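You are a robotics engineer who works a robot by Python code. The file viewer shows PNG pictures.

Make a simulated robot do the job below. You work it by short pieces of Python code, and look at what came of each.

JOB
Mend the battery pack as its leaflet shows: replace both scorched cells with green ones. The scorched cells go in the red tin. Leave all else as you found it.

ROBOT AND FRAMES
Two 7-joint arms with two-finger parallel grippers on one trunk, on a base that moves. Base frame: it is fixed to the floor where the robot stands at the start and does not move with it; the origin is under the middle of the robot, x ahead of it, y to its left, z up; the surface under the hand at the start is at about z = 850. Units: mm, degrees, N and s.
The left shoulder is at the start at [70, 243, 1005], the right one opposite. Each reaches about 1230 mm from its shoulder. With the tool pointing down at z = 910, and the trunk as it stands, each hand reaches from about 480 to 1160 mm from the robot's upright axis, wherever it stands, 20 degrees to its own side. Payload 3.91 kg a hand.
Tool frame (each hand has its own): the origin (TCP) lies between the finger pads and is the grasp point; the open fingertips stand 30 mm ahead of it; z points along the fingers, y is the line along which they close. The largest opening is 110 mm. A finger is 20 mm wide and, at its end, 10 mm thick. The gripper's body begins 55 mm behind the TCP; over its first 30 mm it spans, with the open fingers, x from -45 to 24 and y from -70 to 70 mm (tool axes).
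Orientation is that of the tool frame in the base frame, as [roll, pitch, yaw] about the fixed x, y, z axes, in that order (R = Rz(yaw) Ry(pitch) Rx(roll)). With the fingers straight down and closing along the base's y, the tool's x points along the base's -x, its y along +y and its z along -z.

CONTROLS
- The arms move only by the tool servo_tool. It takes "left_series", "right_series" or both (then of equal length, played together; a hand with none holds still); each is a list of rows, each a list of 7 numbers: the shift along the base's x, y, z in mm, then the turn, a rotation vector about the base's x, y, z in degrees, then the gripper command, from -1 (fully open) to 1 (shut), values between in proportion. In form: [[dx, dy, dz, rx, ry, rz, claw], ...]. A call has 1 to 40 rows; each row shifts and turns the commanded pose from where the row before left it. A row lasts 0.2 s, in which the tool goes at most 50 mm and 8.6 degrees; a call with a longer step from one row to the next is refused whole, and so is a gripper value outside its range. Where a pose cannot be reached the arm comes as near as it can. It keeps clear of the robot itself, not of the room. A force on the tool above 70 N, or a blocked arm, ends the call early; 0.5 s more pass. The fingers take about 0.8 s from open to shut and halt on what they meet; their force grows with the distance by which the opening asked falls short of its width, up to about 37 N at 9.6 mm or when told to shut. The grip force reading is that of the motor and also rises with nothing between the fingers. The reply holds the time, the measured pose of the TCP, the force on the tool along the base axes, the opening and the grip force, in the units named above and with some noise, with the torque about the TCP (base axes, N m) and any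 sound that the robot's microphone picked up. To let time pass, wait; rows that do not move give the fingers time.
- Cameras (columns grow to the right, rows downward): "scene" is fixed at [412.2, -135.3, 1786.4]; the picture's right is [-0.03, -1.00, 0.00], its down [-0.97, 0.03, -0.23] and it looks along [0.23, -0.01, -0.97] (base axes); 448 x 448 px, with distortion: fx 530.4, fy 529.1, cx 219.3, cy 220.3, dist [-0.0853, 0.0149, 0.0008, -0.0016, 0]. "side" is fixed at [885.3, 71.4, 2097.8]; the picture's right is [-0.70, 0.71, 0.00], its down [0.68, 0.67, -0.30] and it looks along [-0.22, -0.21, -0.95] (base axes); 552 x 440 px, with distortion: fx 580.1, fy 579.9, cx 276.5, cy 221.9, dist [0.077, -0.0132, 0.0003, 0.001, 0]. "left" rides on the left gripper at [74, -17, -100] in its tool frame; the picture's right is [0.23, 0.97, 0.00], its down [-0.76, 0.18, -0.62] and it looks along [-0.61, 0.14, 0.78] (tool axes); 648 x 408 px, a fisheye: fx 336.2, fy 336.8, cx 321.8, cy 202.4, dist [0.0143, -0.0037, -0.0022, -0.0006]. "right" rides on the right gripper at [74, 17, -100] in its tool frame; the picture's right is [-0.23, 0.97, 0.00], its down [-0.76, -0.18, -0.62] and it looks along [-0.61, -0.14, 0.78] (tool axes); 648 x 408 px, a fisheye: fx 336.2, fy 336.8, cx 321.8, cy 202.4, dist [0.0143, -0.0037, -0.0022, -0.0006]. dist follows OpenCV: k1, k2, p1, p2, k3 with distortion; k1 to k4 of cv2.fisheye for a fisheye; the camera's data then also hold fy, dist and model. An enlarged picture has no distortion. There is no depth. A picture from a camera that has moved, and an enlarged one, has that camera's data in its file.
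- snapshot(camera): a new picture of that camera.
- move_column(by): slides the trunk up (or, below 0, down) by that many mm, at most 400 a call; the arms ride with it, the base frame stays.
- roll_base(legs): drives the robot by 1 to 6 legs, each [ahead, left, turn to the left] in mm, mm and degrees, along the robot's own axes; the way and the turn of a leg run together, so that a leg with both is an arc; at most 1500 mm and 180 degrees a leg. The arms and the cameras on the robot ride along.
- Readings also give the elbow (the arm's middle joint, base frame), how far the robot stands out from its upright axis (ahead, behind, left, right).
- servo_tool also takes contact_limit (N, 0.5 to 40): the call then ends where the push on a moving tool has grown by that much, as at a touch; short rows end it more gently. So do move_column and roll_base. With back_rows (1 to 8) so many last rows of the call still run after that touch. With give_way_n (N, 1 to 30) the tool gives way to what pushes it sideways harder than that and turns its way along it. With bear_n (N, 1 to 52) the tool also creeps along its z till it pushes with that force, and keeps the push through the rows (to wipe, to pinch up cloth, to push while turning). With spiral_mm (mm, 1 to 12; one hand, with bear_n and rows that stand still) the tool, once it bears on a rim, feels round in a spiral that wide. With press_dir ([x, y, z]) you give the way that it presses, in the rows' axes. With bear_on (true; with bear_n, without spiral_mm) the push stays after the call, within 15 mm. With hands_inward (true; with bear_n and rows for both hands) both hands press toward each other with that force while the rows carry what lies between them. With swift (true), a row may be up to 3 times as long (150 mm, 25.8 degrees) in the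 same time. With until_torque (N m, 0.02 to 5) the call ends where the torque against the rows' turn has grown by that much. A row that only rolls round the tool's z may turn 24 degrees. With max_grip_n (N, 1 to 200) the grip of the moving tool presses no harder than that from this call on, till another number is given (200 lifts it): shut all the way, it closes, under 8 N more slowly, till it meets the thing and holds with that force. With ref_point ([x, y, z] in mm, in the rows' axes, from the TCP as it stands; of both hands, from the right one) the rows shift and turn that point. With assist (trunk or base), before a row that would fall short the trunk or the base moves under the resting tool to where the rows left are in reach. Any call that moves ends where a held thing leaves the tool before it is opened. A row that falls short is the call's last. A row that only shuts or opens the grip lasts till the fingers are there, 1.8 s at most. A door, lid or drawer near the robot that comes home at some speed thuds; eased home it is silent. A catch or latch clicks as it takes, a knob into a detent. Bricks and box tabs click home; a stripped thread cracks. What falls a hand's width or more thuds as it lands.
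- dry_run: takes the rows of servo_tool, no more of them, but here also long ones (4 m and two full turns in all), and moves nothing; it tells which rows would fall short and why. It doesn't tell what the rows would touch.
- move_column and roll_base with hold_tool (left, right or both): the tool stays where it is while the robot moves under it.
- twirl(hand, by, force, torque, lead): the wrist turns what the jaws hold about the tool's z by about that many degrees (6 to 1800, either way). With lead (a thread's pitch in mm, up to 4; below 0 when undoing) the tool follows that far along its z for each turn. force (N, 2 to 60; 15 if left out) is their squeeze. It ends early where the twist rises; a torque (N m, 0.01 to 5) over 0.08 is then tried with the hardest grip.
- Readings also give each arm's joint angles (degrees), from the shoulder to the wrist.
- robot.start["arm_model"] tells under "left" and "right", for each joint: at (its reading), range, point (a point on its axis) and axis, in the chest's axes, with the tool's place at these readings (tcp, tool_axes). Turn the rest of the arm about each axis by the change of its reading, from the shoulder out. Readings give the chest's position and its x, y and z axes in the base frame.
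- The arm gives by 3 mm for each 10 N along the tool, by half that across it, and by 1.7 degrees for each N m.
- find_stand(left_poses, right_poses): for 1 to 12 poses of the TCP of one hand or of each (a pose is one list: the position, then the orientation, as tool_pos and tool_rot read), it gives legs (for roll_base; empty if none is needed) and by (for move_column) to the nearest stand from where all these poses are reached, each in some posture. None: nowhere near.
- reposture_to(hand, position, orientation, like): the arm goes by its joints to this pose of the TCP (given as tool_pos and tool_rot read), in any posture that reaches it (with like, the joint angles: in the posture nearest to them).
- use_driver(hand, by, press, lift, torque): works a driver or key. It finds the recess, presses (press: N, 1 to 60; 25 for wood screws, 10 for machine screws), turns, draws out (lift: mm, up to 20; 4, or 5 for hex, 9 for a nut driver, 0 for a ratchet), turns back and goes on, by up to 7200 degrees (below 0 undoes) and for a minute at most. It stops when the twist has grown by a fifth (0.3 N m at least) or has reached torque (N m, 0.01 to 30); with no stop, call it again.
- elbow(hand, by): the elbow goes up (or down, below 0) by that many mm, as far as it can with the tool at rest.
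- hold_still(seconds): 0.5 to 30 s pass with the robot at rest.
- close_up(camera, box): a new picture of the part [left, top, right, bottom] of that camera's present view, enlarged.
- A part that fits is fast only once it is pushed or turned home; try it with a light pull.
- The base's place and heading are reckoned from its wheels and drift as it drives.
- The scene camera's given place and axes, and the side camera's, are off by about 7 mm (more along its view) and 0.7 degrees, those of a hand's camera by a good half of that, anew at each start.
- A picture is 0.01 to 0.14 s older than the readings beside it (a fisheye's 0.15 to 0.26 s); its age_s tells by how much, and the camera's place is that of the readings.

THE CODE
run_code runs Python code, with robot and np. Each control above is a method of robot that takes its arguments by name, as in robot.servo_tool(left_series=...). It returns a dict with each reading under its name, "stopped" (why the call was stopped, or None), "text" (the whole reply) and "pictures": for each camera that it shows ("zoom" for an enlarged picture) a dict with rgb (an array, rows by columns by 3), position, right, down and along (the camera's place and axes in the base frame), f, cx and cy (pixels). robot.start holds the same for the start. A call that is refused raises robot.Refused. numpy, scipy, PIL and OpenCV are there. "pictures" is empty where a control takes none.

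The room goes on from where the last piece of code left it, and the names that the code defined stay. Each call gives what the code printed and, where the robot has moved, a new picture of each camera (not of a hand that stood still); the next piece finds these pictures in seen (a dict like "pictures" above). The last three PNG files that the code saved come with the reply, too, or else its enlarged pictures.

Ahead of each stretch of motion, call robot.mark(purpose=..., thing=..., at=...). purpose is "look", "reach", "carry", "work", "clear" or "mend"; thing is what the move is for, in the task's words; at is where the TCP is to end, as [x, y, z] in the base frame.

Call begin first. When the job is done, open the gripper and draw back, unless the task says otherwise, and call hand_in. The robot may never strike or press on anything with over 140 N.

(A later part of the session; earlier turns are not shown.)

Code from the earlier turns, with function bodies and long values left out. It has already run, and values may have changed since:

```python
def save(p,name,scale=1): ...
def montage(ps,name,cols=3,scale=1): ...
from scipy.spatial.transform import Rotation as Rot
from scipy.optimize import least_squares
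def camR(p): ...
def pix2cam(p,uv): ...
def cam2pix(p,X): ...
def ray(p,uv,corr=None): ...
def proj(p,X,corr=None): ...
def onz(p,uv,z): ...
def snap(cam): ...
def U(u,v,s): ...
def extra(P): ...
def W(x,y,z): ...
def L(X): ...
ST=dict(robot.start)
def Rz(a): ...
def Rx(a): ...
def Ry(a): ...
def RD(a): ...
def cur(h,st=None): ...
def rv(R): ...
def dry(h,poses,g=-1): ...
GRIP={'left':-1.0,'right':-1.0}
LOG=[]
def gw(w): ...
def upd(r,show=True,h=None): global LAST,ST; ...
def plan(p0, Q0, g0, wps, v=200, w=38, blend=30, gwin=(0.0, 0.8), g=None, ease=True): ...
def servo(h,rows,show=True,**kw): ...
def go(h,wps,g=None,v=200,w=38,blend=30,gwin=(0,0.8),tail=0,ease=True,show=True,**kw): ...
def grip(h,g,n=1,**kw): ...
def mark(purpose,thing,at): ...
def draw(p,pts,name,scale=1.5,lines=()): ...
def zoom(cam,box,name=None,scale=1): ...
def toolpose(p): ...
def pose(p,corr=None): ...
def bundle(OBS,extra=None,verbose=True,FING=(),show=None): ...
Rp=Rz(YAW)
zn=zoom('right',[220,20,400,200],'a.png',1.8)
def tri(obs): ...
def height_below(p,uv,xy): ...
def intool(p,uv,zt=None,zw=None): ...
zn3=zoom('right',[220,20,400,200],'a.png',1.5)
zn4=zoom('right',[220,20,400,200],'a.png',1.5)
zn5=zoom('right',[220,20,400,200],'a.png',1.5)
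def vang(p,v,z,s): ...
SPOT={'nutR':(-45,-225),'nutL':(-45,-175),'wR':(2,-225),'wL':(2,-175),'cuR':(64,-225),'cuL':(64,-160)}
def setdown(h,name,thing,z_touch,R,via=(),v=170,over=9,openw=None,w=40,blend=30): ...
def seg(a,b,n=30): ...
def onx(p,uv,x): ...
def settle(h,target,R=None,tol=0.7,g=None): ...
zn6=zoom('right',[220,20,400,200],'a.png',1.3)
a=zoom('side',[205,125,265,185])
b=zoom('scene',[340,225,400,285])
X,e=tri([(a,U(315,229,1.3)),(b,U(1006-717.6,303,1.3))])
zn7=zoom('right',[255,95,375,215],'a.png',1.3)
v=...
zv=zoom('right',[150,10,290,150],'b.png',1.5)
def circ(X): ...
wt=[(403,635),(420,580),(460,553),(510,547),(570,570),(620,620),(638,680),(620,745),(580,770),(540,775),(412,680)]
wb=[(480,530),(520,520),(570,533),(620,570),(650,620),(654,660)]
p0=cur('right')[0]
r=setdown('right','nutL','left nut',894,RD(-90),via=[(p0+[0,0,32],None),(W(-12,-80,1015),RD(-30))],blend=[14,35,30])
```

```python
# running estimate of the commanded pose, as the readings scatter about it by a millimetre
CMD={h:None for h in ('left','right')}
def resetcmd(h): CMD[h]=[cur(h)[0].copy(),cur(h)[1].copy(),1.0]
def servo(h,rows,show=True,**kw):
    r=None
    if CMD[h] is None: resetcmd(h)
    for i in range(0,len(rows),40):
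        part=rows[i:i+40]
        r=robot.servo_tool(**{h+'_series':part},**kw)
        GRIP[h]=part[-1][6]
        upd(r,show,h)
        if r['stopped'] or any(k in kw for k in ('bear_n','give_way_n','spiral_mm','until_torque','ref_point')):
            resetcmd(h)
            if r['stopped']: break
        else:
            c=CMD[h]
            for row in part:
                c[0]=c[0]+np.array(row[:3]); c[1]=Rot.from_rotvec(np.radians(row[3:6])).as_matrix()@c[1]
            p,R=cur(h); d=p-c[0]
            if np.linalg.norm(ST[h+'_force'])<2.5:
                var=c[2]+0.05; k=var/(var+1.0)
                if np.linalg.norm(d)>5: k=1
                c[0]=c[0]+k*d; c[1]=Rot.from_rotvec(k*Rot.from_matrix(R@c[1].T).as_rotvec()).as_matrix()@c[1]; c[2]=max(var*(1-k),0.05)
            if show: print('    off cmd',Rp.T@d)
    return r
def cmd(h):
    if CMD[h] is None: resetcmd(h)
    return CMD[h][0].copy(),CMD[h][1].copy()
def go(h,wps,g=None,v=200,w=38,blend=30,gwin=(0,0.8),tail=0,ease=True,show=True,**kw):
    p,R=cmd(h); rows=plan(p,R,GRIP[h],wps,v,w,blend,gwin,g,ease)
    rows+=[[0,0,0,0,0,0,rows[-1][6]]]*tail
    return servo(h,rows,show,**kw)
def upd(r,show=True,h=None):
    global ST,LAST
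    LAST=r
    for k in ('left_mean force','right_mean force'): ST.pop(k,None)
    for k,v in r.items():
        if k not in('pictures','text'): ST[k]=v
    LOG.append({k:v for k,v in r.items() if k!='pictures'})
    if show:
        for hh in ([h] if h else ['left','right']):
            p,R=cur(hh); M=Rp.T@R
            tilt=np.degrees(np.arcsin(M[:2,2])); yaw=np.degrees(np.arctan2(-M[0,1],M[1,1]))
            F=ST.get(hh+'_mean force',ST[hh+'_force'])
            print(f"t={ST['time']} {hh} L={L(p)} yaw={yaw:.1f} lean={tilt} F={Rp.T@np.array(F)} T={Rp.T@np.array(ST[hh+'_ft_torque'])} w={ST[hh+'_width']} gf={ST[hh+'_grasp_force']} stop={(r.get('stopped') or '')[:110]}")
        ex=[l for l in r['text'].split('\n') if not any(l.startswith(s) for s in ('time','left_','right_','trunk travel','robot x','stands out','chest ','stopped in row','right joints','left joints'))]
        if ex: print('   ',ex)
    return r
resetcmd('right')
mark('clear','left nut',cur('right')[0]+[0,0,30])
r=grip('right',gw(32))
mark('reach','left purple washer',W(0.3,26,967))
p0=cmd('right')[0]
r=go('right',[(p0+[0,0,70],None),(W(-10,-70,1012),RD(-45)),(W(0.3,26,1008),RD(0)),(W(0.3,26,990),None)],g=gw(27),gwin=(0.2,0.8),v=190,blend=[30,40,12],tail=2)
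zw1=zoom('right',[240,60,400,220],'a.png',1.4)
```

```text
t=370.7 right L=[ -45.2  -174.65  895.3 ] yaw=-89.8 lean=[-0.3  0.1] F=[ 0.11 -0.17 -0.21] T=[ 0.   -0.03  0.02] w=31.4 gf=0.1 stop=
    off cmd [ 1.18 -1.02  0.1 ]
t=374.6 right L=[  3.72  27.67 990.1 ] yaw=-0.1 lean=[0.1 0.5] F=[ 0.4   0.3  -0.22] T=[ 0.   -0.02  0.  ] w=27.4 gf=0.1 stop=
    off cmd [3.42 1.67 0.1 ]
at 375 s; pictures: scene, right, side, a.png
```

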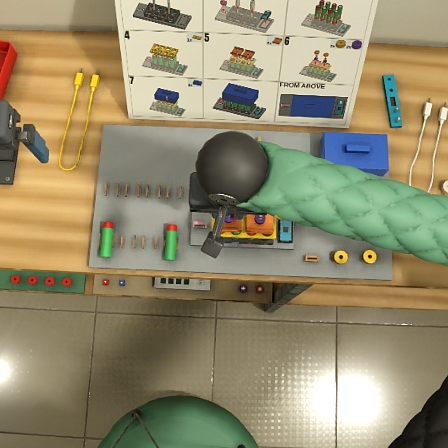

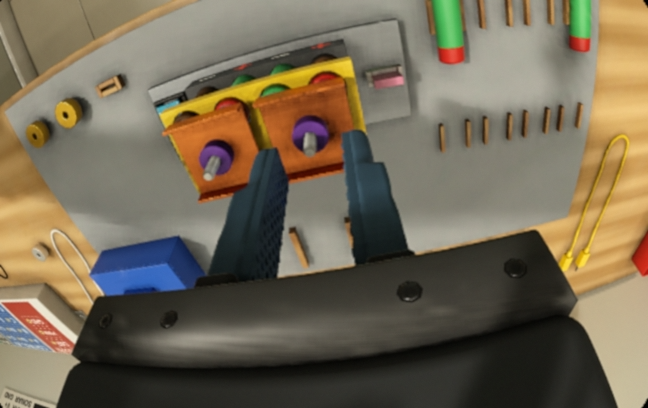

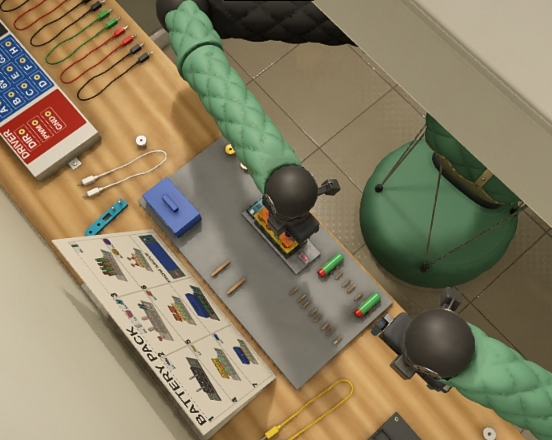

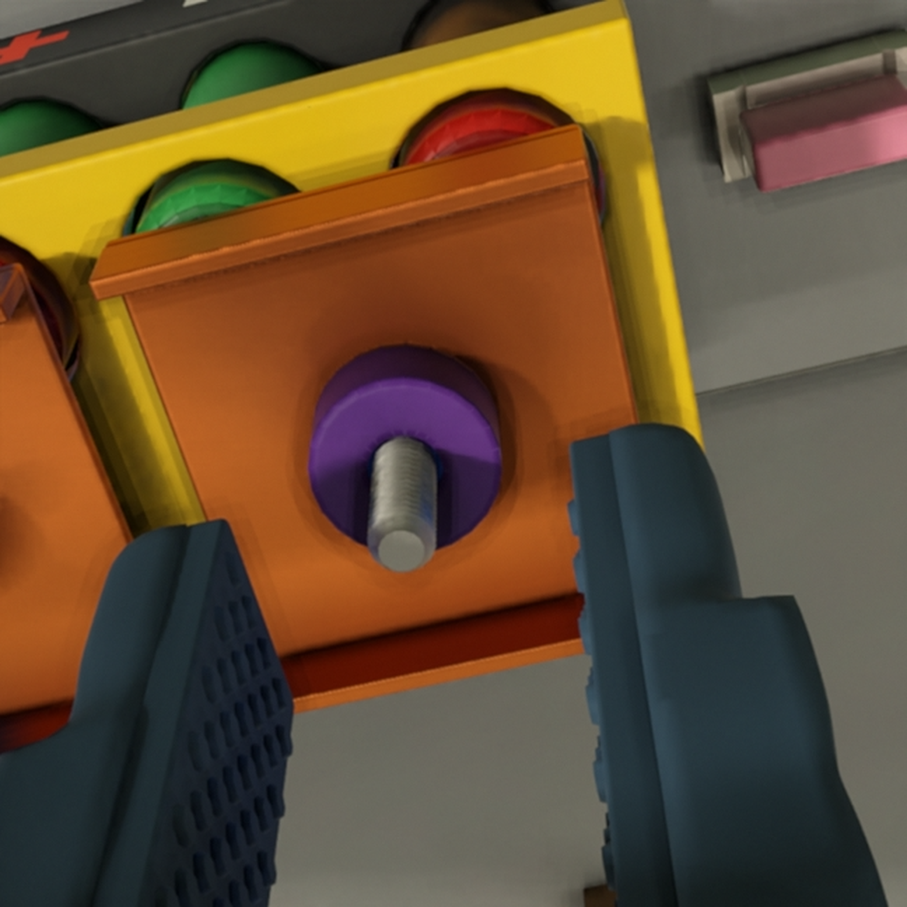

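```python
print(L(onz(zw1,U(402,550,1.4),958)), L(onz(zw1,[U(91,284,1.4),U(589,159,1.4)],942.2)))
MODE='A'; print(L(onz(zw1,U(402,550,1.4),958)), L(toolpose(zw1)[0])); MODE='B'
for nm,z,uv in (('zn',zn,U(639,890,1.8)),('zn3',zn3,U(511,825,1.5)),('zn4',zn4,U(511,798,1.5)),('zn5',zn5,U(514,794,1.5)),('zn7',zn7,U(419,526,1.3)),('zv',zv,U(464,743,1.5)),('zw1',zw1,U(402,550,1.4))):
    MODE='B'; xb=L(onz(z,uv,958)); MODE='A'; xa=L(onz(z,uv,958)); d=Rp.T@(toolpose(z)[0]-z['tool'][0]); MODE='B'
    print(nm,xb,xa,d)
print(ST['right_joint angles'],ST['right_elbow'])
```

```text
[  1.31  26.46 958.  ] [[-21.83   4.44 942.2 ]
 [-22.12  48.38 942.2 ]]
[  1.22  23.46 958.  ] [  3.21  24.74 990.93]
zn [  0.58 -25.53 958.  ] [  1.09 -26.9  958.  ] [ 0.43 -0.92  0.74]
zn3 [  0.16 -25.62 958.  ] [  0.71 -26.27 958.  ] [ 0.43 -0.78 -0.32]
zn4 [ -0.59 -25.69 958.  ] [ -0.88 -26.55 958.  ] [-0.38 -1.   -0.23]
zn5 [  0.5  -26.53 958.  ] [  2.3  -26.58 958.  ] [ 2.26  0.17 -0.78]
zn7 [  1.28  25.75 958.  ] [  1.95  24.56 958.  ] [ 1.16 -0.93 -0.84]
zv [  1.4  -26.46 958.  ] [  2.17 -27.28 958.  ] [ 1.16 -0.93 -0.84]
zw1 [  1.31  26.46 958.  ] [  1.22  23.46 958.  ] [-0.51 -2.93  0.83]
[100.1, 48.1, -79.9, 121.0, -75.5, 100.7, -100.6] [450.6, -617.6, 1080.9]
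at 375 s; pictures: none, as the robot has not moved
```

```python
def near(h): resetcmd(h)
near('right')
r=go('right',[(W(0.9,26.3,979),RD(0)),(W(0.9,26.3,967.3),None)],g=gw(24),v=60,blend=6,tail=1)
r=grip('right',1.0,max_grip_n=15)
WL_GRIP=cur('right')
zw2=zoom('right',[255,95,375,215],'a.png',1.3)
```

```text
t=375.6 right L=[  0.05  24.3  967.5 ] yaw=-0.1 lean=[ 0.1 -0. ] F=[-0.24  0.58 -0.3 ] T=[-0.02 -0.03  0.  ] w=24.3 gf=0.1 stop=
    off cmd [-0.85 -2.    0.2 ]
t=376.8 right L=[  0.16  24.2  967.7 ] yaw=0.2 lean=[-0.   0.2] F=[-0.11  0.8   0.16] T=[0.02 0.02 0.04] w=17.1 gf=13.8 stop=
    off cmd [-0.31 -1.07  0.3 ]
at 377 s; pictures: scene, right, side, a.png
```

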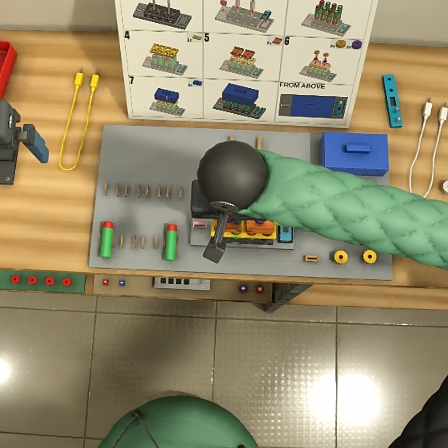

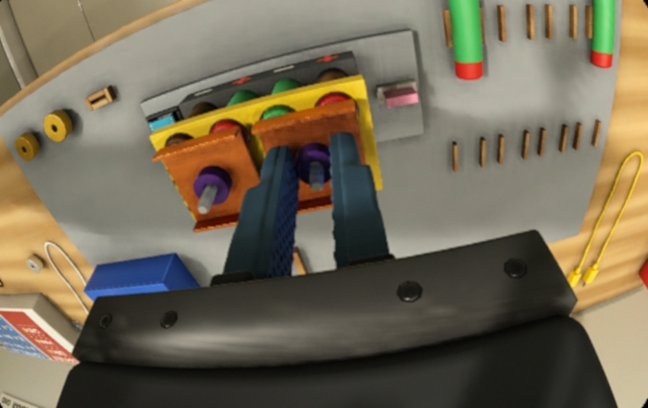

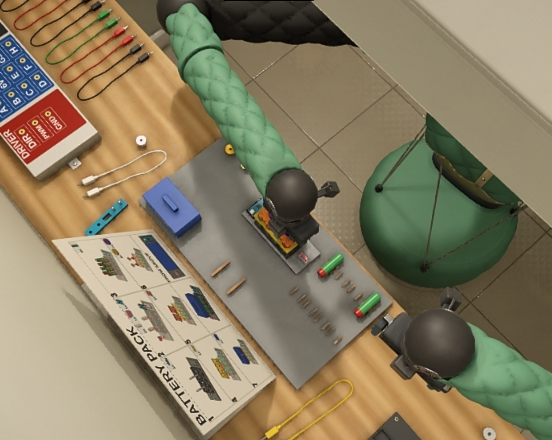

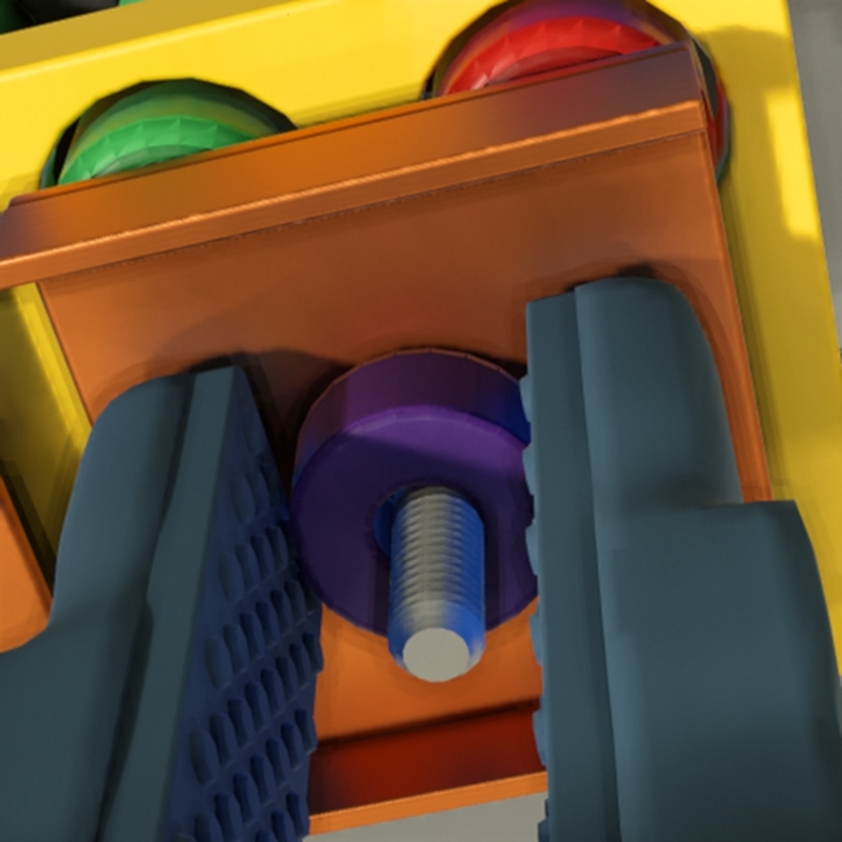

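```python
print('rod',L(onz(zw2,U(436,655,1.3),958)), intool(zw2,U(436,655,1.3),zw=958))
wt=[(290,515),(300,470),(335,430),(380,410),(430,405),(480,415),(520,440),(305,580),(345,615),(385,636),(490,628),(530,603)]
for zt_ in (24,25,26): print(zt_,circ(intool(zw2,[U(*u,1.3) for u in wt],zt=zt_)))
p0=cmd('right')[0]
mark('carry','left purple washer',W(*SPOT['wL'],891))
r=go('right',[(p0+[0,0,26],None)],v=45)
print(ST['right_width'])
r=setdown('right','wL','left purple washer',891,RD(0),via=[(p0+[0,0,42],None),(W(0,-90,1005),None)],blend=[12,35,30])
```

```text
rod [  1.52  25.17 958.  ] [-1.36  0.93  9.7 ]
24 (array([-1.17,  0.15]), np.float64(8.976061363973368))
25 (array([-1.77, -0.01]), np.float64(9.048115091768812))
26 (array([-2.38, -0.18]), np.float64(9.12016881956426))
t=378.4 right L=[ -2.17  23.13 993.2 ] yaw=0.2 lean=[-0.   0.1] F=[0.09 0.11 0.5 ] T=[ 0.02 -0.03  0.  ] w=17.1 gf=13.7 stop=
    off cmd [-2.52 -1.76 -0.31]
17.1
t=381.3 right L=[   0.49 -175.51  899.8 ] yaw=0.3 lean=[-0.1 -0.1] F=[-0.29 -0.12  0.9 ] T=[-0.01 -0.01  0.  ] w=17.1 gf=13.1 stop=
    off cmd [-1.51 -0.51 -0.2 ]
t=382.8 right L=[   0.8  -175.69  892.2 ] yaw=0.3 lean=[-0.1 -0.1] F=[ 0.51 -0.16 -0.5 ] T=[ 0.02  0.02 -0.01] w=17.1 gf=13.6 stop=stopped in row 5 (right hand): the force on the tool changed by as much as was asked; the commanded pose now l
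at 383 s; pictures: scene, right, side
```

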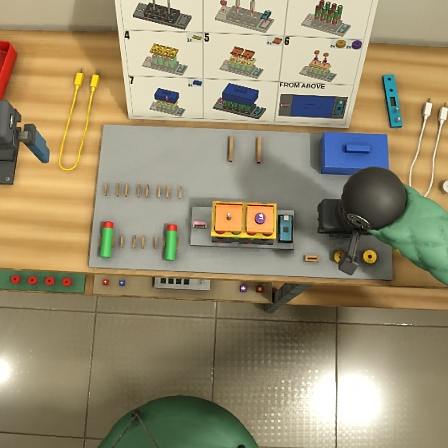

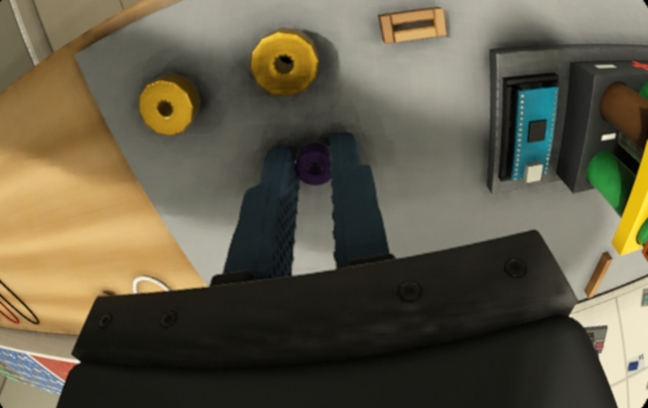

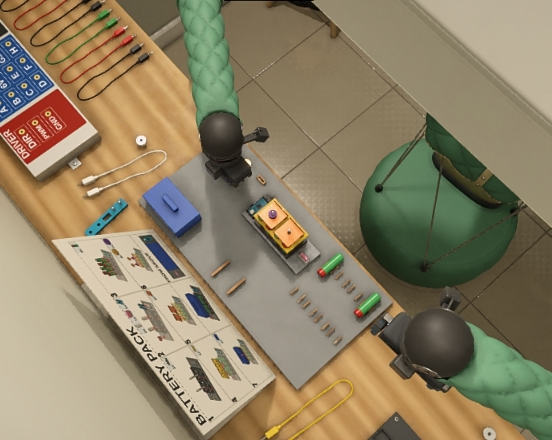

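```python
mark('clear','left purple washer',cur('right')[0]+[0,0,30])
r=grip('right',gw(26))
mark('reach','right purple washer',W(0.5,-26,967.5))
p0=cmd('right')[0]
r=go('right',[(p0+[0,0,80],None),(W(0,-90,1010),None),(W(0.5,-26,1008),RD(0)),(W(0.5,-26,980),None)],v=170,blend=[35,35,14],tail=2)
zw3=zoom('right',[255,95,375,215],'a.png',1.3)
```

```text
t=383.8 right L=[   0.79 -175.49  892.5 ] yaw=0.3 lean=[-0.2 -0.1] F=[-0.02  0.38  0.05] T=[-0.01 -0.01 -0.04] w=28.2 gf=0.1 stop=
    off cmd [-0.01  0.2   0.3 ]
t=386.7 right L=[ -0.22 -26.56 980.4 ] yaw=-0.4 lean=[ 0.2 -0.2] F=[-0.04  0.14 -0.14] T=[ 0.   -0.03  0.  ] w=25.8 gf=0.1 stop=
    off cmd [-0.72 -0.56  0.4 ]
at 387 s; pictures: scene, right, side, a.png
```

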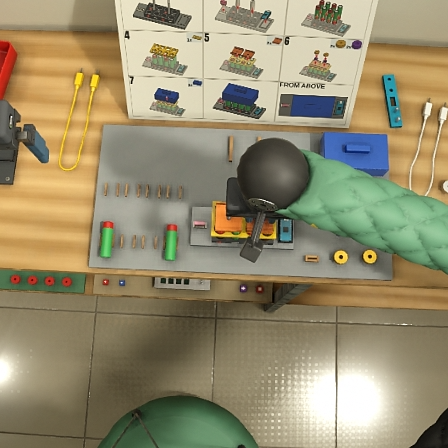

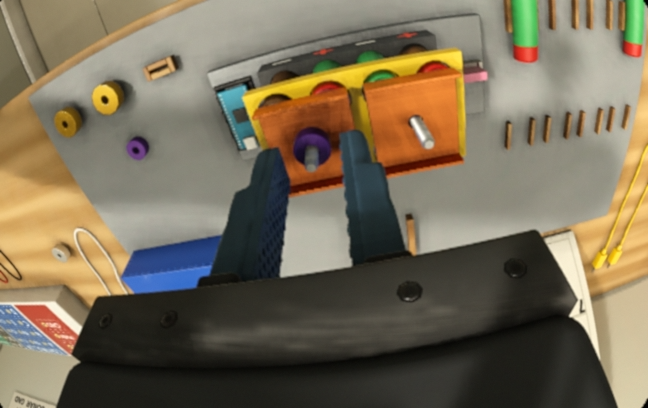

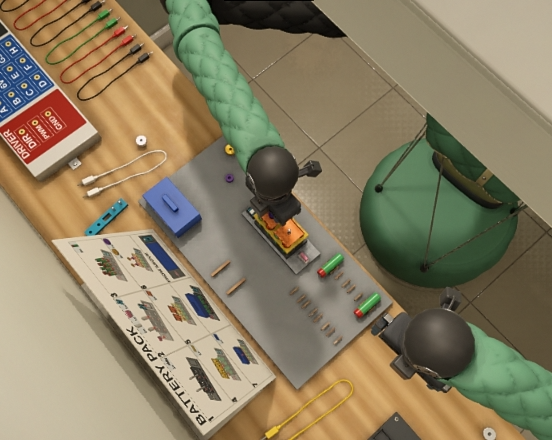

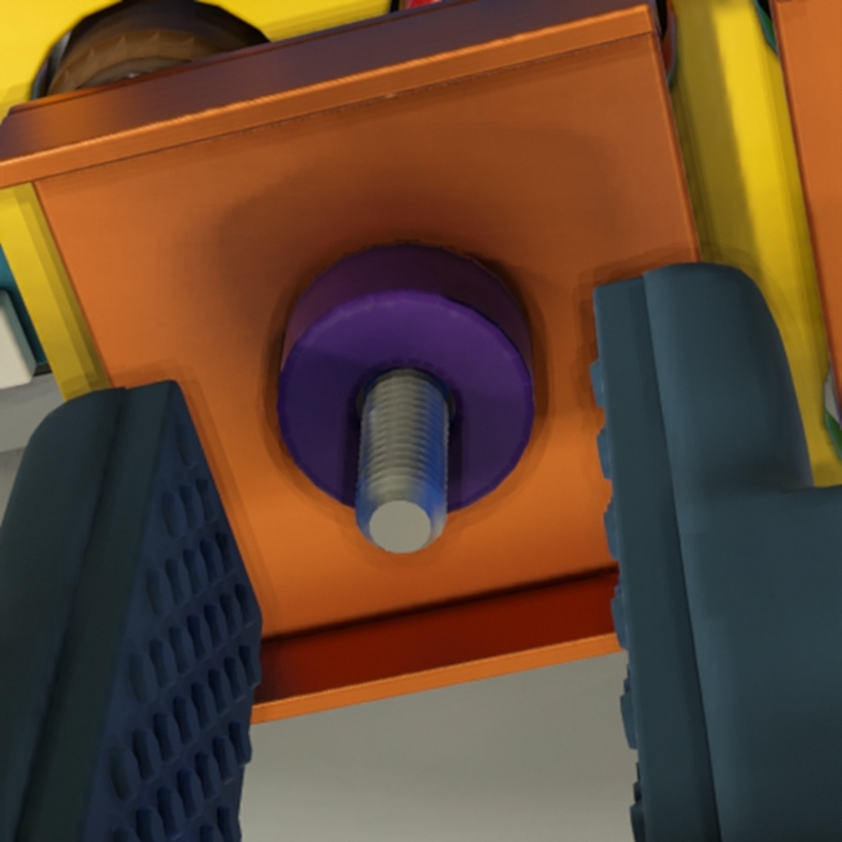

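```python
X=onz(zw3,U(400,527,1.3),958); print(L(X),intool(zw3,U(400,527,1.3),zw=958))
near('right')
r=go('right',[([X[0],X[1],967.5],RD(0))],g=gw(23),v=50,tail=1)
r=grip('right',1.0,max_grip_n=15)
WR_GRIP=cur('right')
zw4=zoom('right',[255,95,375,215],'a.png',1.3)
assert 15<ST['right_width']<19
p0=cmd('right')[0]
mark('carry','right purple washer',W(*SPOT['wR'],892))
r=go('right',[(p0+Rp@[1,0.5,27],None)],v=45)
r=setdown('right','wR','right purple washer',892,RD(0),via=[(p0+[0,0,38],None),(W(0,-140,1000),None)],blend=[8,35,30])
```

```text
[ -0.34 -27.83 958.  ] [ 0.19 -1.19 22.4 ]
t=388.5 right L=[ -0.97 -27.32 968.3 ] yaw=0.2 lean=[-0.1 -0.2] F=[ 0.46  0.54 -0.3 ] T=[0.05 0.   0.01] w=24.2 gf=0.0 stop=
    off cmd [-0.62  0.51  0.8 ]
t=389.2 right L=[ -0.78 -27.2  968.6 ] yaw=0.2 lean=[-0.2 -0.1] F=[-0.01 -0.16  0.69] T=[0.03 0.01 0.04] w=17.3 gf=14.6 stop=
    off cmd [-0.11  0.36  0.69]
t=390.7 right L=[  2.27 -26.38 994.8 ] yaw=0.2 lean=[-0.2 -0.2] F=[ 0.14 -0.49  0.1 ] T=[0.02 0.06 0.  ] w=17.3 gf=14.8 stop=
    off cmd [ 1.98  0.56 -0.36]
t=393.1 right L=[   3.66 -225.51  900.3 ] yaw=0.1 lean=[0.1 0.1] F=[ 0.34 -0.58  0.4 ] T=[-0.02 -0.    0.  ] w=17.3 gf=14.6 stop=
    off cmd [ 1.66 -0.51 -0.7 ]
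t=394.7 right L=[   4.15 -225.37  893.3 ] yaw=0.1 lean=[0.1 0.1] F=[-0.06 -0.51 -0.3 ] T=[0.   0.   0.02] w=17.3 gf=14.4 stop=stopped in row 5 (right hand): the force on the tool changed by as much as was asked; the commanded pose now l
at 395 s; pictures: scene, right, side, a.png
```

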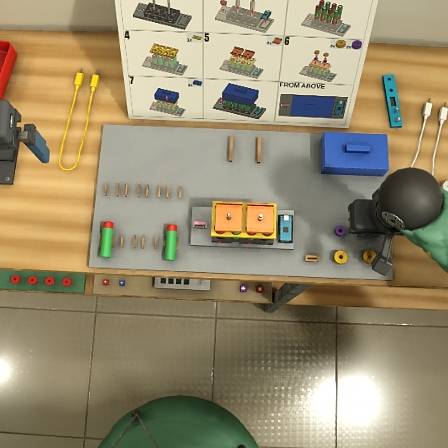

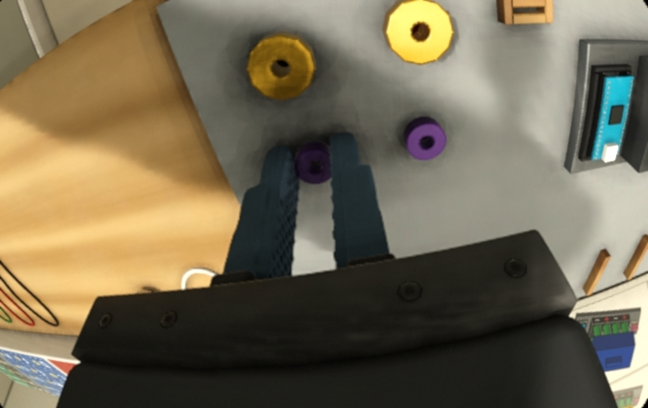

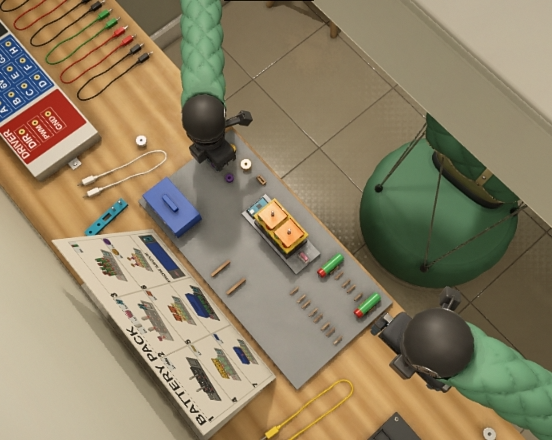

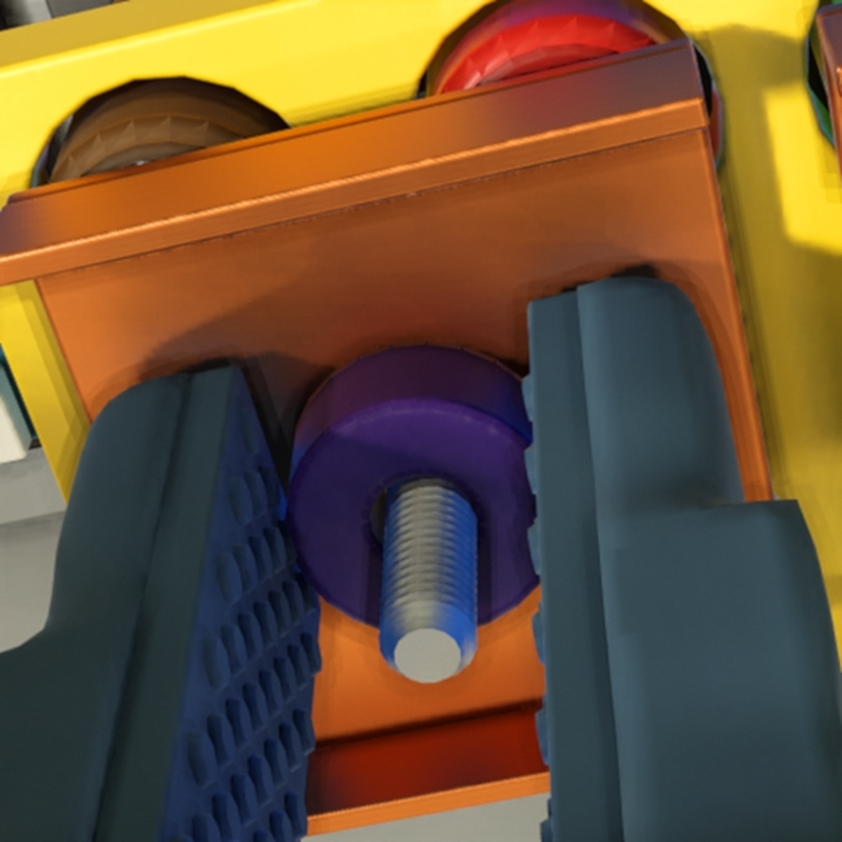

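```python
mark('clear','right purple washer',cur('right')[0]+[0,0,30])
r=grip('right',gw(26))
mark('reach','right copper plate',W(0.4,-26,965.5))
p0=cmd('right')[0]
r=go('right',[(p0+[0,0,70],RD(-10)),(W(0,-110,1008),RD(-60)),(W(0.4,-26,1006),RD(-90)),(W(0.4,-26,980),None)],g=gw(58),gwin=(0.2,0.8),v=170,blend=[35,35,14],tail=2)
zc1=zoom('right',[220,50,410,240],'a.png',1.5)
```

```text
t=395.4 right L=[   3.34 -225.23  891.5 ] yaw=0.1 lean=[-0.   0.2] F=[ 0.08  0.09 -0.05] T=[-0.04  0.03  0.03] w=26.3 gf=0.2 stop=
    off cmd [-0.81  0.14 -1.8 ]
t=399.2 right L=[ -1.85 -26.18 979.5 ] yaw=-90.2 lean=[0.1 0.1] F=[ 0.12  0.19 -0.32] T=[-0.03 -0.01 -0.01] w=58.3 gf=0.1 stop=
    off cmd [-2.25 -0.18 -0.5 ]
at 399 s; pictures: scene, right, side, a.png
```

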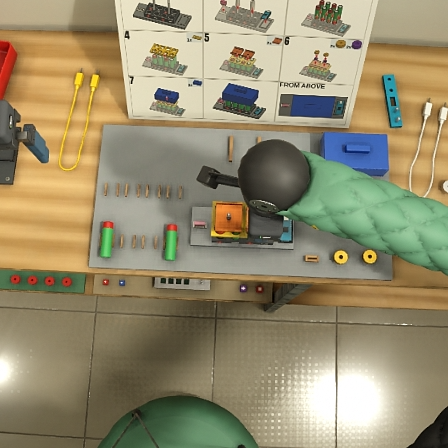

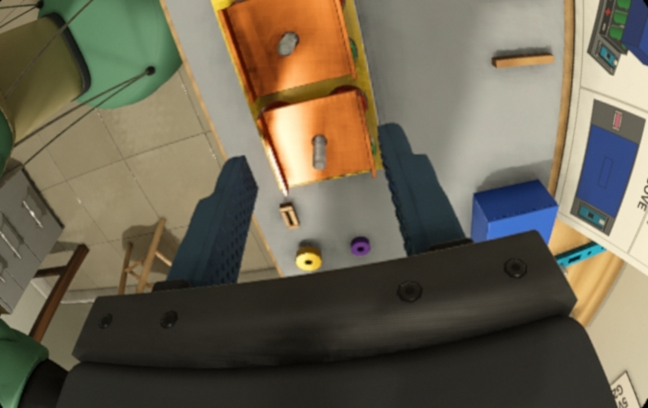

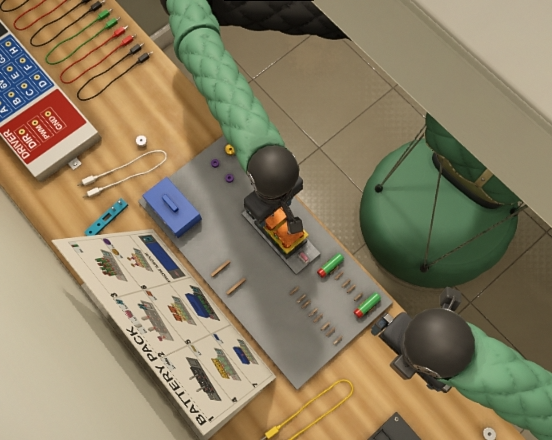

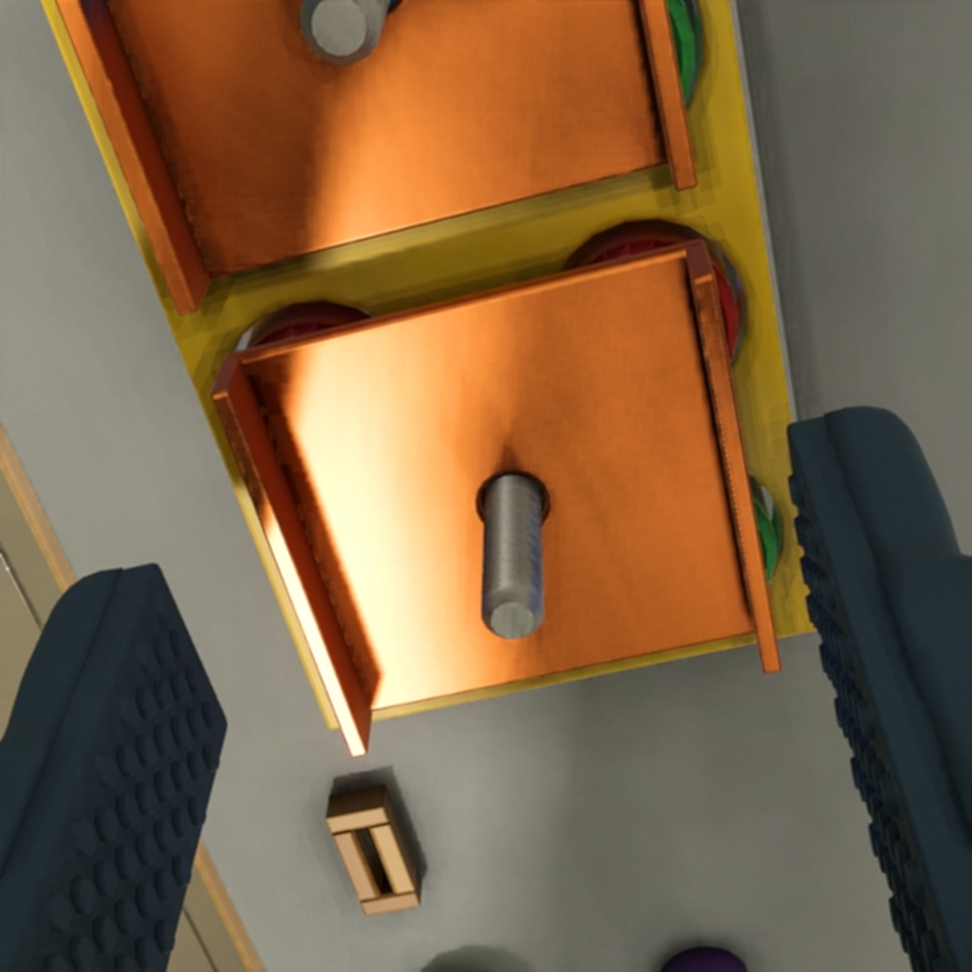

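```python
def locate(p,obs,s=1,rot=False,pr=True):
    t0,R0_=p['tool']; uv=np.array([U(*o[0],s) for o in obs]); X=np.array([o[1] for o in obs])
    def mk(v):
        q=dict(p); q['tool']=(t0+v[:3],Rot.from_rotvec(np.radians(v[3:])).as_matrix()@R0_); return q
    def res(v): return np.r_[(proj(mk(v),X)-uv).ravel(),v[:3]/1.5,v[3:]/(0.25 if rot else 0.01)]
    s_=least_squares(res,np.zeros(6),loss='soft_l1'); q=mk(s_.x)
    if pr: print('true tool',L(q['tool'][0]),'minus reading',Rp.T@s_.x[:3],'rot',s_.x[3:],'res',np.linalg.norm(proj(q,X)-uv,axis=1))
    return q
def setcmd(h,q): CMD[h]=[q['tool'][0].copy(),q['tool'][1].copy(),0.1]
RODL,RODR=W(0.4,26,958),W(0.4,-26,958)
q=locate(zc1,[((512,620),RODR),((338,27),RODL),((697,186),W(24.2,4.2,942.2)),((179,314),W(-23.4,4.2,942.2)),((213,397),W(-23.4,-4.2,942.2)),((353,756),W(-23.4,-47.8,942.2)),((780,670),W(24.2,-47.8,942.2)),((715,276),W(24.2,-4.2,942.2)),((330,728),W(-29.6,-54,927.3))],1.5)
print('plate bottom z',height_below(q,U(703,240,1.5),W(24.2,-4.2,0)),height_below(q,U(228,354,1.5),W(-23.4,-4.2,0)))
setcmd('right',q)
r=go('right',[(W(0.4,-26,965.3),RD(-90))],g=gw(54),v=50,tail=1)
r=grip('right',1.0,max_grip_n=15)
CUR_GRIP=cur('right')
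zc2=zoom('right',[220,50,410,240],'a.png',1.5)
```

```text
true tool [ -2.07 -26.   980.13] minus reading [-0.21  0.18  0.63] rot [-0.  0. -0.] res [3.22 2.92 2.13 3.07 1.84 1.03 0.55 1.26 2.62]
plate bottom z 932.5433040041513 932.5443683006598
t=400.4 right L=[  2.25 -24.77 966.8 ] yaw=-89.9 lean=[-0.1 -0.3] F=[-0.64  0.45 -0.7 ] T=[-0.02  0.01  0.03] w=54.3 gf=0.1 stop=
    off cmd [1.85 1.23 1.5 ]
t=401.4 right L=[  2.14 -24.58 966.8 ] yaw=-90.0 lean=[-0.2 -0.3] F=[-0.61 -0.13  0.4 ] T=[-0.06 -0.03  0.  ] w=47.1 gf=13.4 stop=
    off cmd [1.5  1.26 1.3 ]
at 401 s; pictures: scene, right, side, a.png
```

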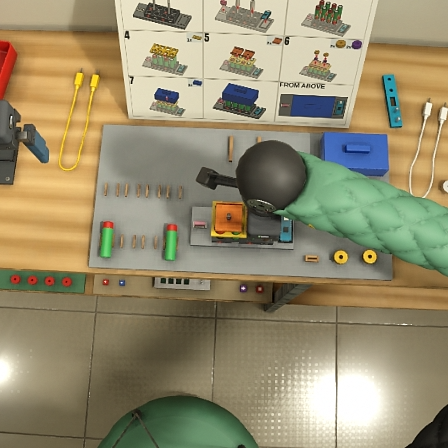

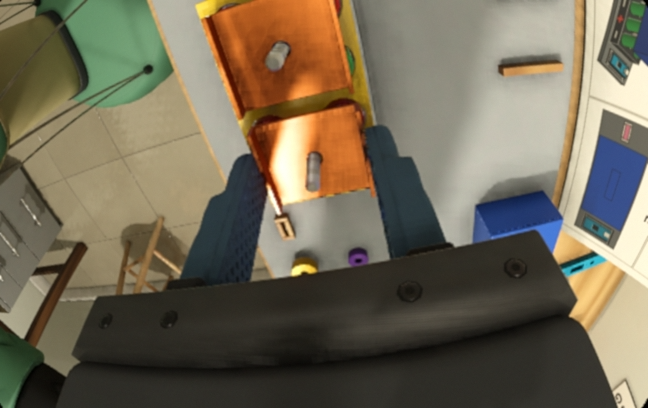

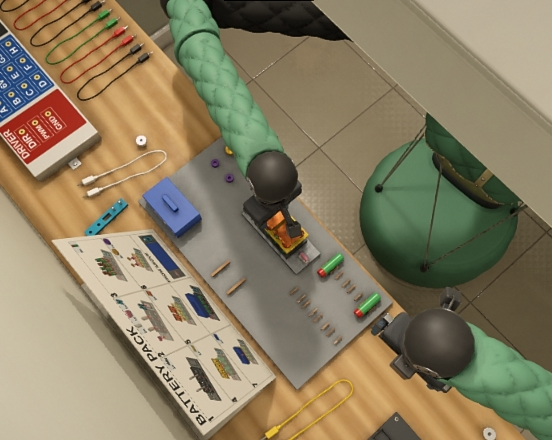

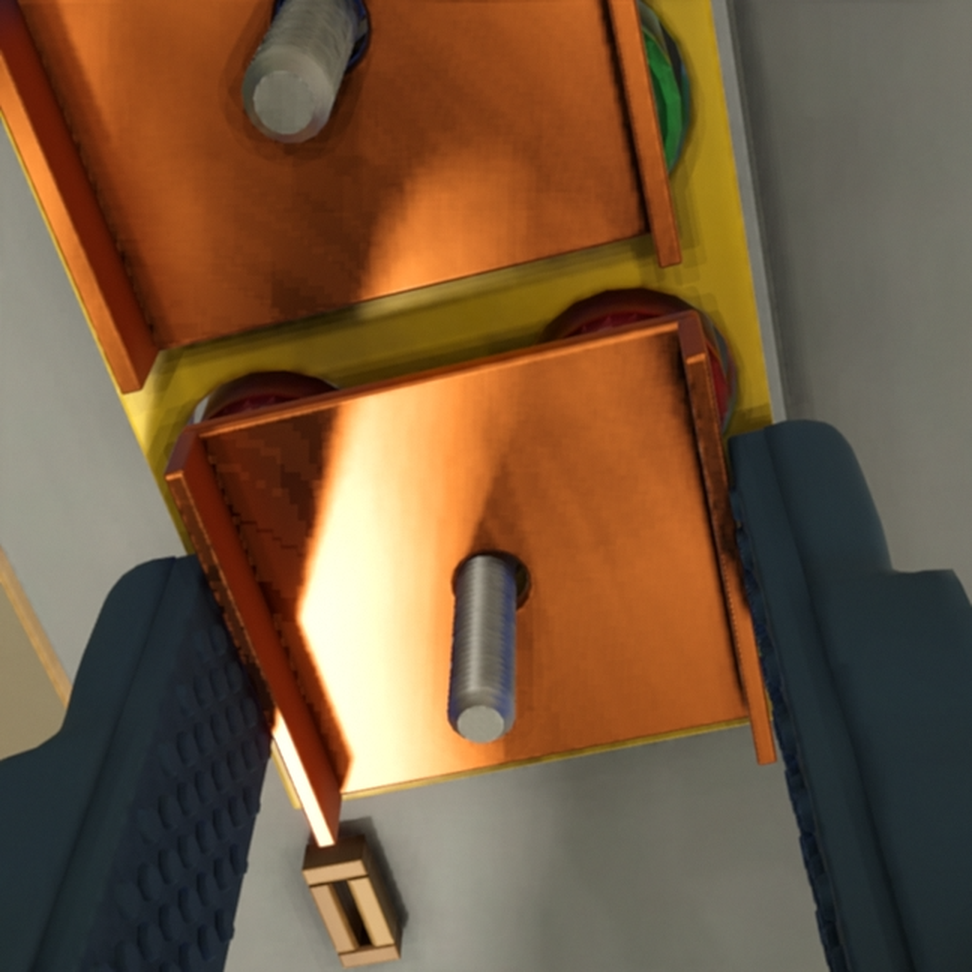

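```python
q=locate(zc2,[((481,723),RODR),((285,104),RODL),((682,263),W(24.2,4.2,942.2)),((122,393),W(-23.4,4.2,942.2)),((294,809),W(-29.6,-54,927.3))],1.5)
CUR_TRUE=q['tool']
p0=cmd('right')[0]
mark('carry','right copper plate',W(*SPOT['cuR'],893))
r=go('right',[(p0+Rp@[-0.5,0,31],None)],v=45)
r=setdown('right','cuR','right copper plate',893.5,RD(-90),via=[(p0+[0,0,44],None),(W(35,-140,1003),None)],blend=[8,35,30])
mark('clear','right copper plate',cur('right')[0]+[0,0,30])
r=grip('right',gw(56))
mark('reach','left copper plate',W(0.4,26,965.5))
p0=cmd('right')[0]
r=go('right',[(p0+[0,0,85],None),(W(25,-100,1010),None),(W(0.4,26,1008),RD(-90)),(W(0.4,26,980),None)],v=180,blend=[35,35,14],tail=2)
zc3=zoom('right',[220,50,410,240],'a.png',1.5)
```

```text
true tool [  1.03 -24.98 966.27] minus reading [-1.11 -0.4  -0.53] rot [-0.  0.  0.] res [2.56 0.81 3.71 3.8  0.47]
t=402.9 right L=[  2.51 -25.56 997.1 ] yaw=-89.8 lean=[-0.4 -0.2] F=[-0.26  0.78  0.2 ] T=[-0.    0.01  0.03] w=47.1 gf=12.9 stop=
    off cmd [2.14 0.09 0.4 ]
t=406.0 right L=[  66.23 -224.22  902.6 ] yaw=-89.9 lean=[0.1 0.1] F=[-0.51  0.16  0.  ] T=[-0.02 -0.    0.  ] w=47.1 gf=13.3 stop=
    off cmd [2.23 0.78 0.1 ]
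t=407.6 right L=[  64.42 -224.16  894.1 ] yaw=-89.9 lean=[0.1 0.1] F=[ 0.41 -0.07  0.4 ] T=[-0.01  0.01  0.01] w=47.1 gf=13.3 stop=stopped in row 5 (right hand): the force on the tool changed by as much as was asked; the commanded pose now l
t=408.1 right L=[  63.58 -224.92  893.9 ] yaw=-89.9 lean=[-0.   0.2] F=[0.01 0.18 0.07] T=[ 0.01  0.02 -0.05] w=56.5 gf=0.1 stop=
    off cmd [-0.85 -0.76 -0.2 ]
t=411.8 right L=[  0.92  24.76 979.4 ] yaw=-90.0 lean=[ 0.  -0.1] F=[ 0.05 -0.02  0.09] T=[ 0.   -0.03  0.  ] w=56.5 gf=0.1 stop=
    off cmd [ 0.52 -1.24 -0.6 ]
at 412 s; pictures: scene, right, side, a.png
```

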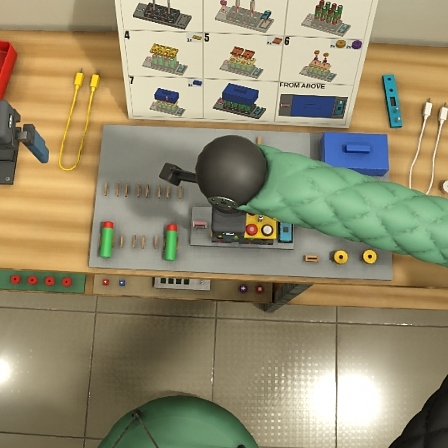

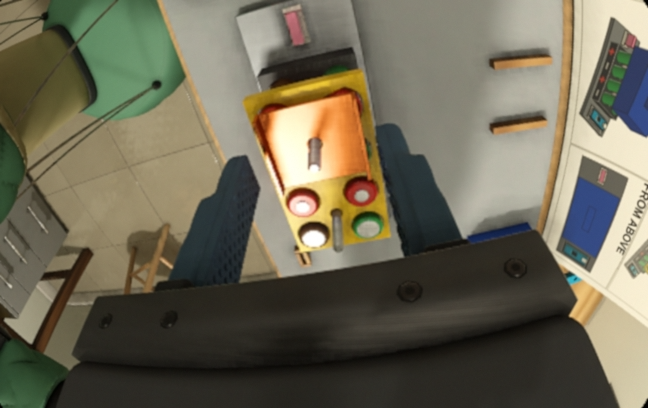

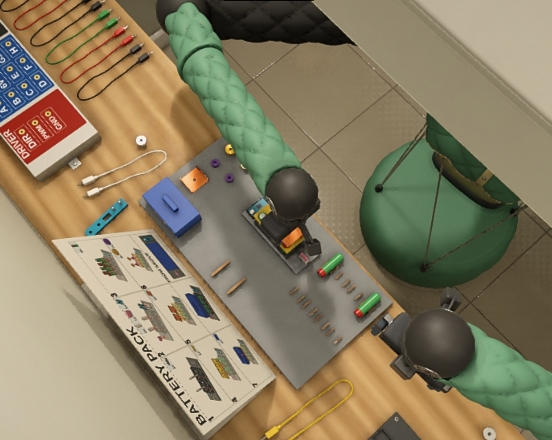

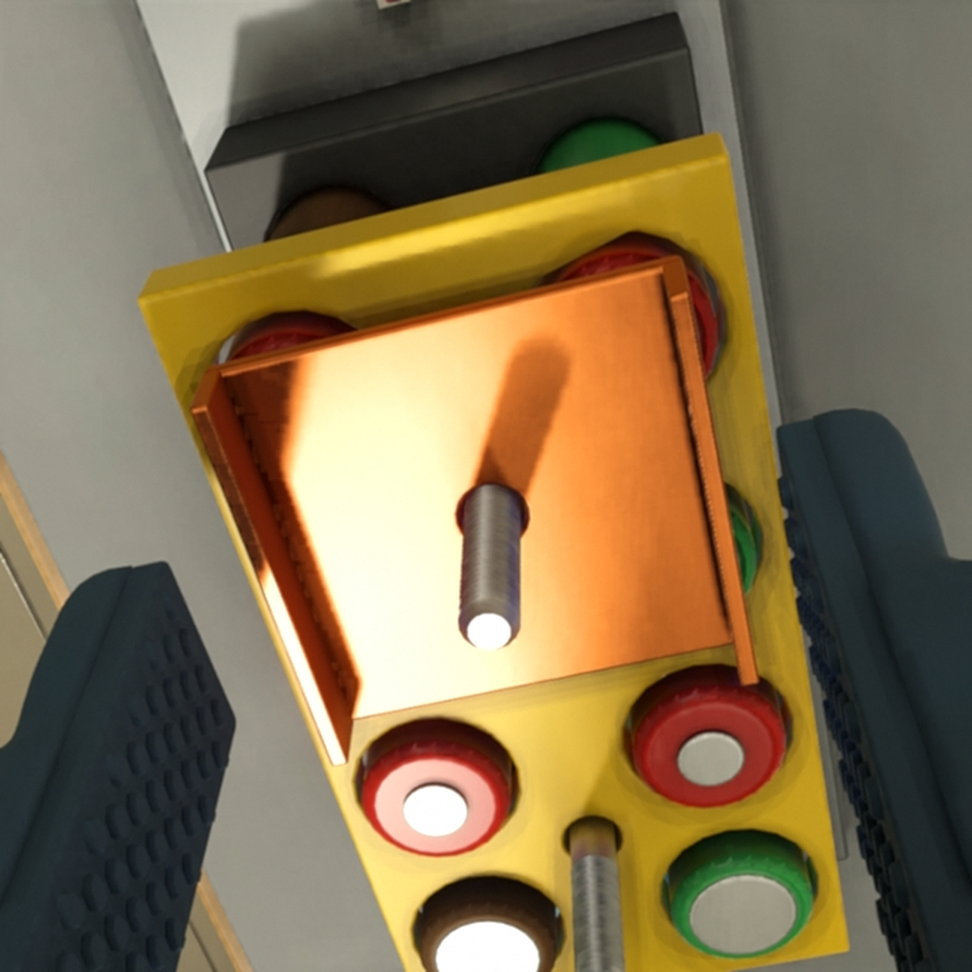

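```python
YC={'FL':W(30.2,54,927.3),'NL':W(-29.7,54,927.3),'FR':W(30.2,-54,927.3),'NR':W(-29.7,-54,927.3)}
q=locate(zc3,[((488,631),RODL),((139,300),YC['NL']),((728,158),YC['FL']),((850,949),YC['FR']),((192,411),W(-23.4,47.8,942.2)),((689,292),W(24.2,47.8,942.2)),((758,683),W(24.2,4.2,942.2)),((333,765),W(-23.4,4.2,942.2))],1.5)
print('cells',L(onz(q,[U(436,809,1.5),U(711,758,1.5),U(743,910,1.5)],932.5)))
print('yellow bottom',height_below(q,U(152,271,1.5),YC['NL']),height_below(q,U(720,133,1.5),YC['FL']))
setcmd('right',q)
r=go('right',[(W(0.3,26,965.3),RD(-90))],g=gw(53),v=50,tail=1)
r=grip('right',1.0,max_grip_n=15)
CUL_GRIP=cur('right')
zc4=zoom('right',[220,50,410,240],'a.png',1.5)
assert 45<ST['right_width']<49
p0=cmd('right')[0]
mark('carry','left copper plate',W(*SPOT['cuL'],893))
r=go('right',[(p0+[0,0,31],None)],v=45)
r=setdown('right','cuL','left copper plate',893.5,RD(-90),via=[(p0+[0,0,46],None),(W(40,-100,1005),None)],blend=[8,35,30])
mark('clear','left copper plate',cur('right')[0]+[0,0,30])
r=grip('right',gw(56))
mark('reach','yellow plate',W(0.3,0,950))
p0=cmd('right')[0]
r=go('right',[(p0+[0,0,85],None),(W(25,-70,1008),None),(W(0.3,0,1006),RD(-90)),(W(0.3,0,972),None)],g=gw(72),gwin=(0.2,0.7),v=180,blend=[35,30,14],tail=2)
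zy1=zoom('right',[200,30,430,260],'b.png',1.6)
```

```text
true tool [  0.36  27.01 980.3 ] minus reading [-0.56  2.25  0.9 ] rot [ 0.  0. -0.] res [4.47 2.17 0.26 4.22 2.88 0.48 1.21 0.95]
cells [[-16.41 -12.2  932.5 ]
 [ 17.46 -12.29 932.5 ]
 [ 17.58 -37.5  932.5 ]]
yellow bottom 918.7831169278181 919.2388747561281
t=412.7 right L=[  1.03  24.67 964.5 ] yaw=-90.0 lean=[-0.1 -0.1] F=[ 0.44 -0.47  0.4 ] T=[-0.02  0.02  0.  ] w=55.4 gf=0.1 stop=
    off cmd [ 0.73 -1.33 -0.8 ]
t=413.7 right L=[  0.78  23.95 965.3 ] yaw=-90.0 lean=[-0.3 -0.2] F=[ 0.04  0.38 -0.26] T=[ 0.01 -0.02  0.04] w=48.2 gf=14.9 stop=
    off cmd [ 0.39 -1.88  0.1 ]
t=415.2 right L=[  0.96  25.57 996.2 ] yaw=-90.0 lean=[-0.3 -0.2] F=[-0.52  0.26  0.  ] T=[-0.01  0.03 -0.04] w=48.2 gf=14.6 stop=
    off cmd [ 0.51  0.03 -0.01]
t=418.2 right L=[  66.2  -159.65  902.1 ] yaw=-90.0 lean=[ 0. -0.] F=[0.5  0.04 0.  ] T=[ 0.   -0.02  0.  ] w=48.2 gf=14.9 stop=
    off cmd [ 2.2   0.35 -0.4 ]
t=419.9 right L=[  65.02 -159.94  891.3 ] yaw=-90.0 lean=[ 0. -0.] F=[-0.81  0.14 -0.5 ] T=[0.01 0.03 0.  ] w=48.2 gf=14.7 stop=stopped in row 6 (right hand): the force on the tool changed by as much as was asked; the commanded pose now l
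t=420.6 right L=[  64.91 -159.85  891.6 ] yaw=-90.0 lean=[-0.1  0.1] F=[ 0.   -0.03 -0.76] T=[-0.02 -0.    0.  ] w=55.7 gf=0.0 stop=
    off cmd [-0.11  0.09  0.3 ]
t=423.6 right L=[ -0.1   -0.88 972.4 ] yaw=-90.0 lean=[ 0.  -0.1] F=[ 0.32 -0.08  0.03] T=[ 0.   -0.01  0.  ] w=72.1 gf=0.1 stop=
    off cmd [-0.4  -0.88  0.4 ]
at 424 s; pictures: scene, right, side, a.png, b.png
```

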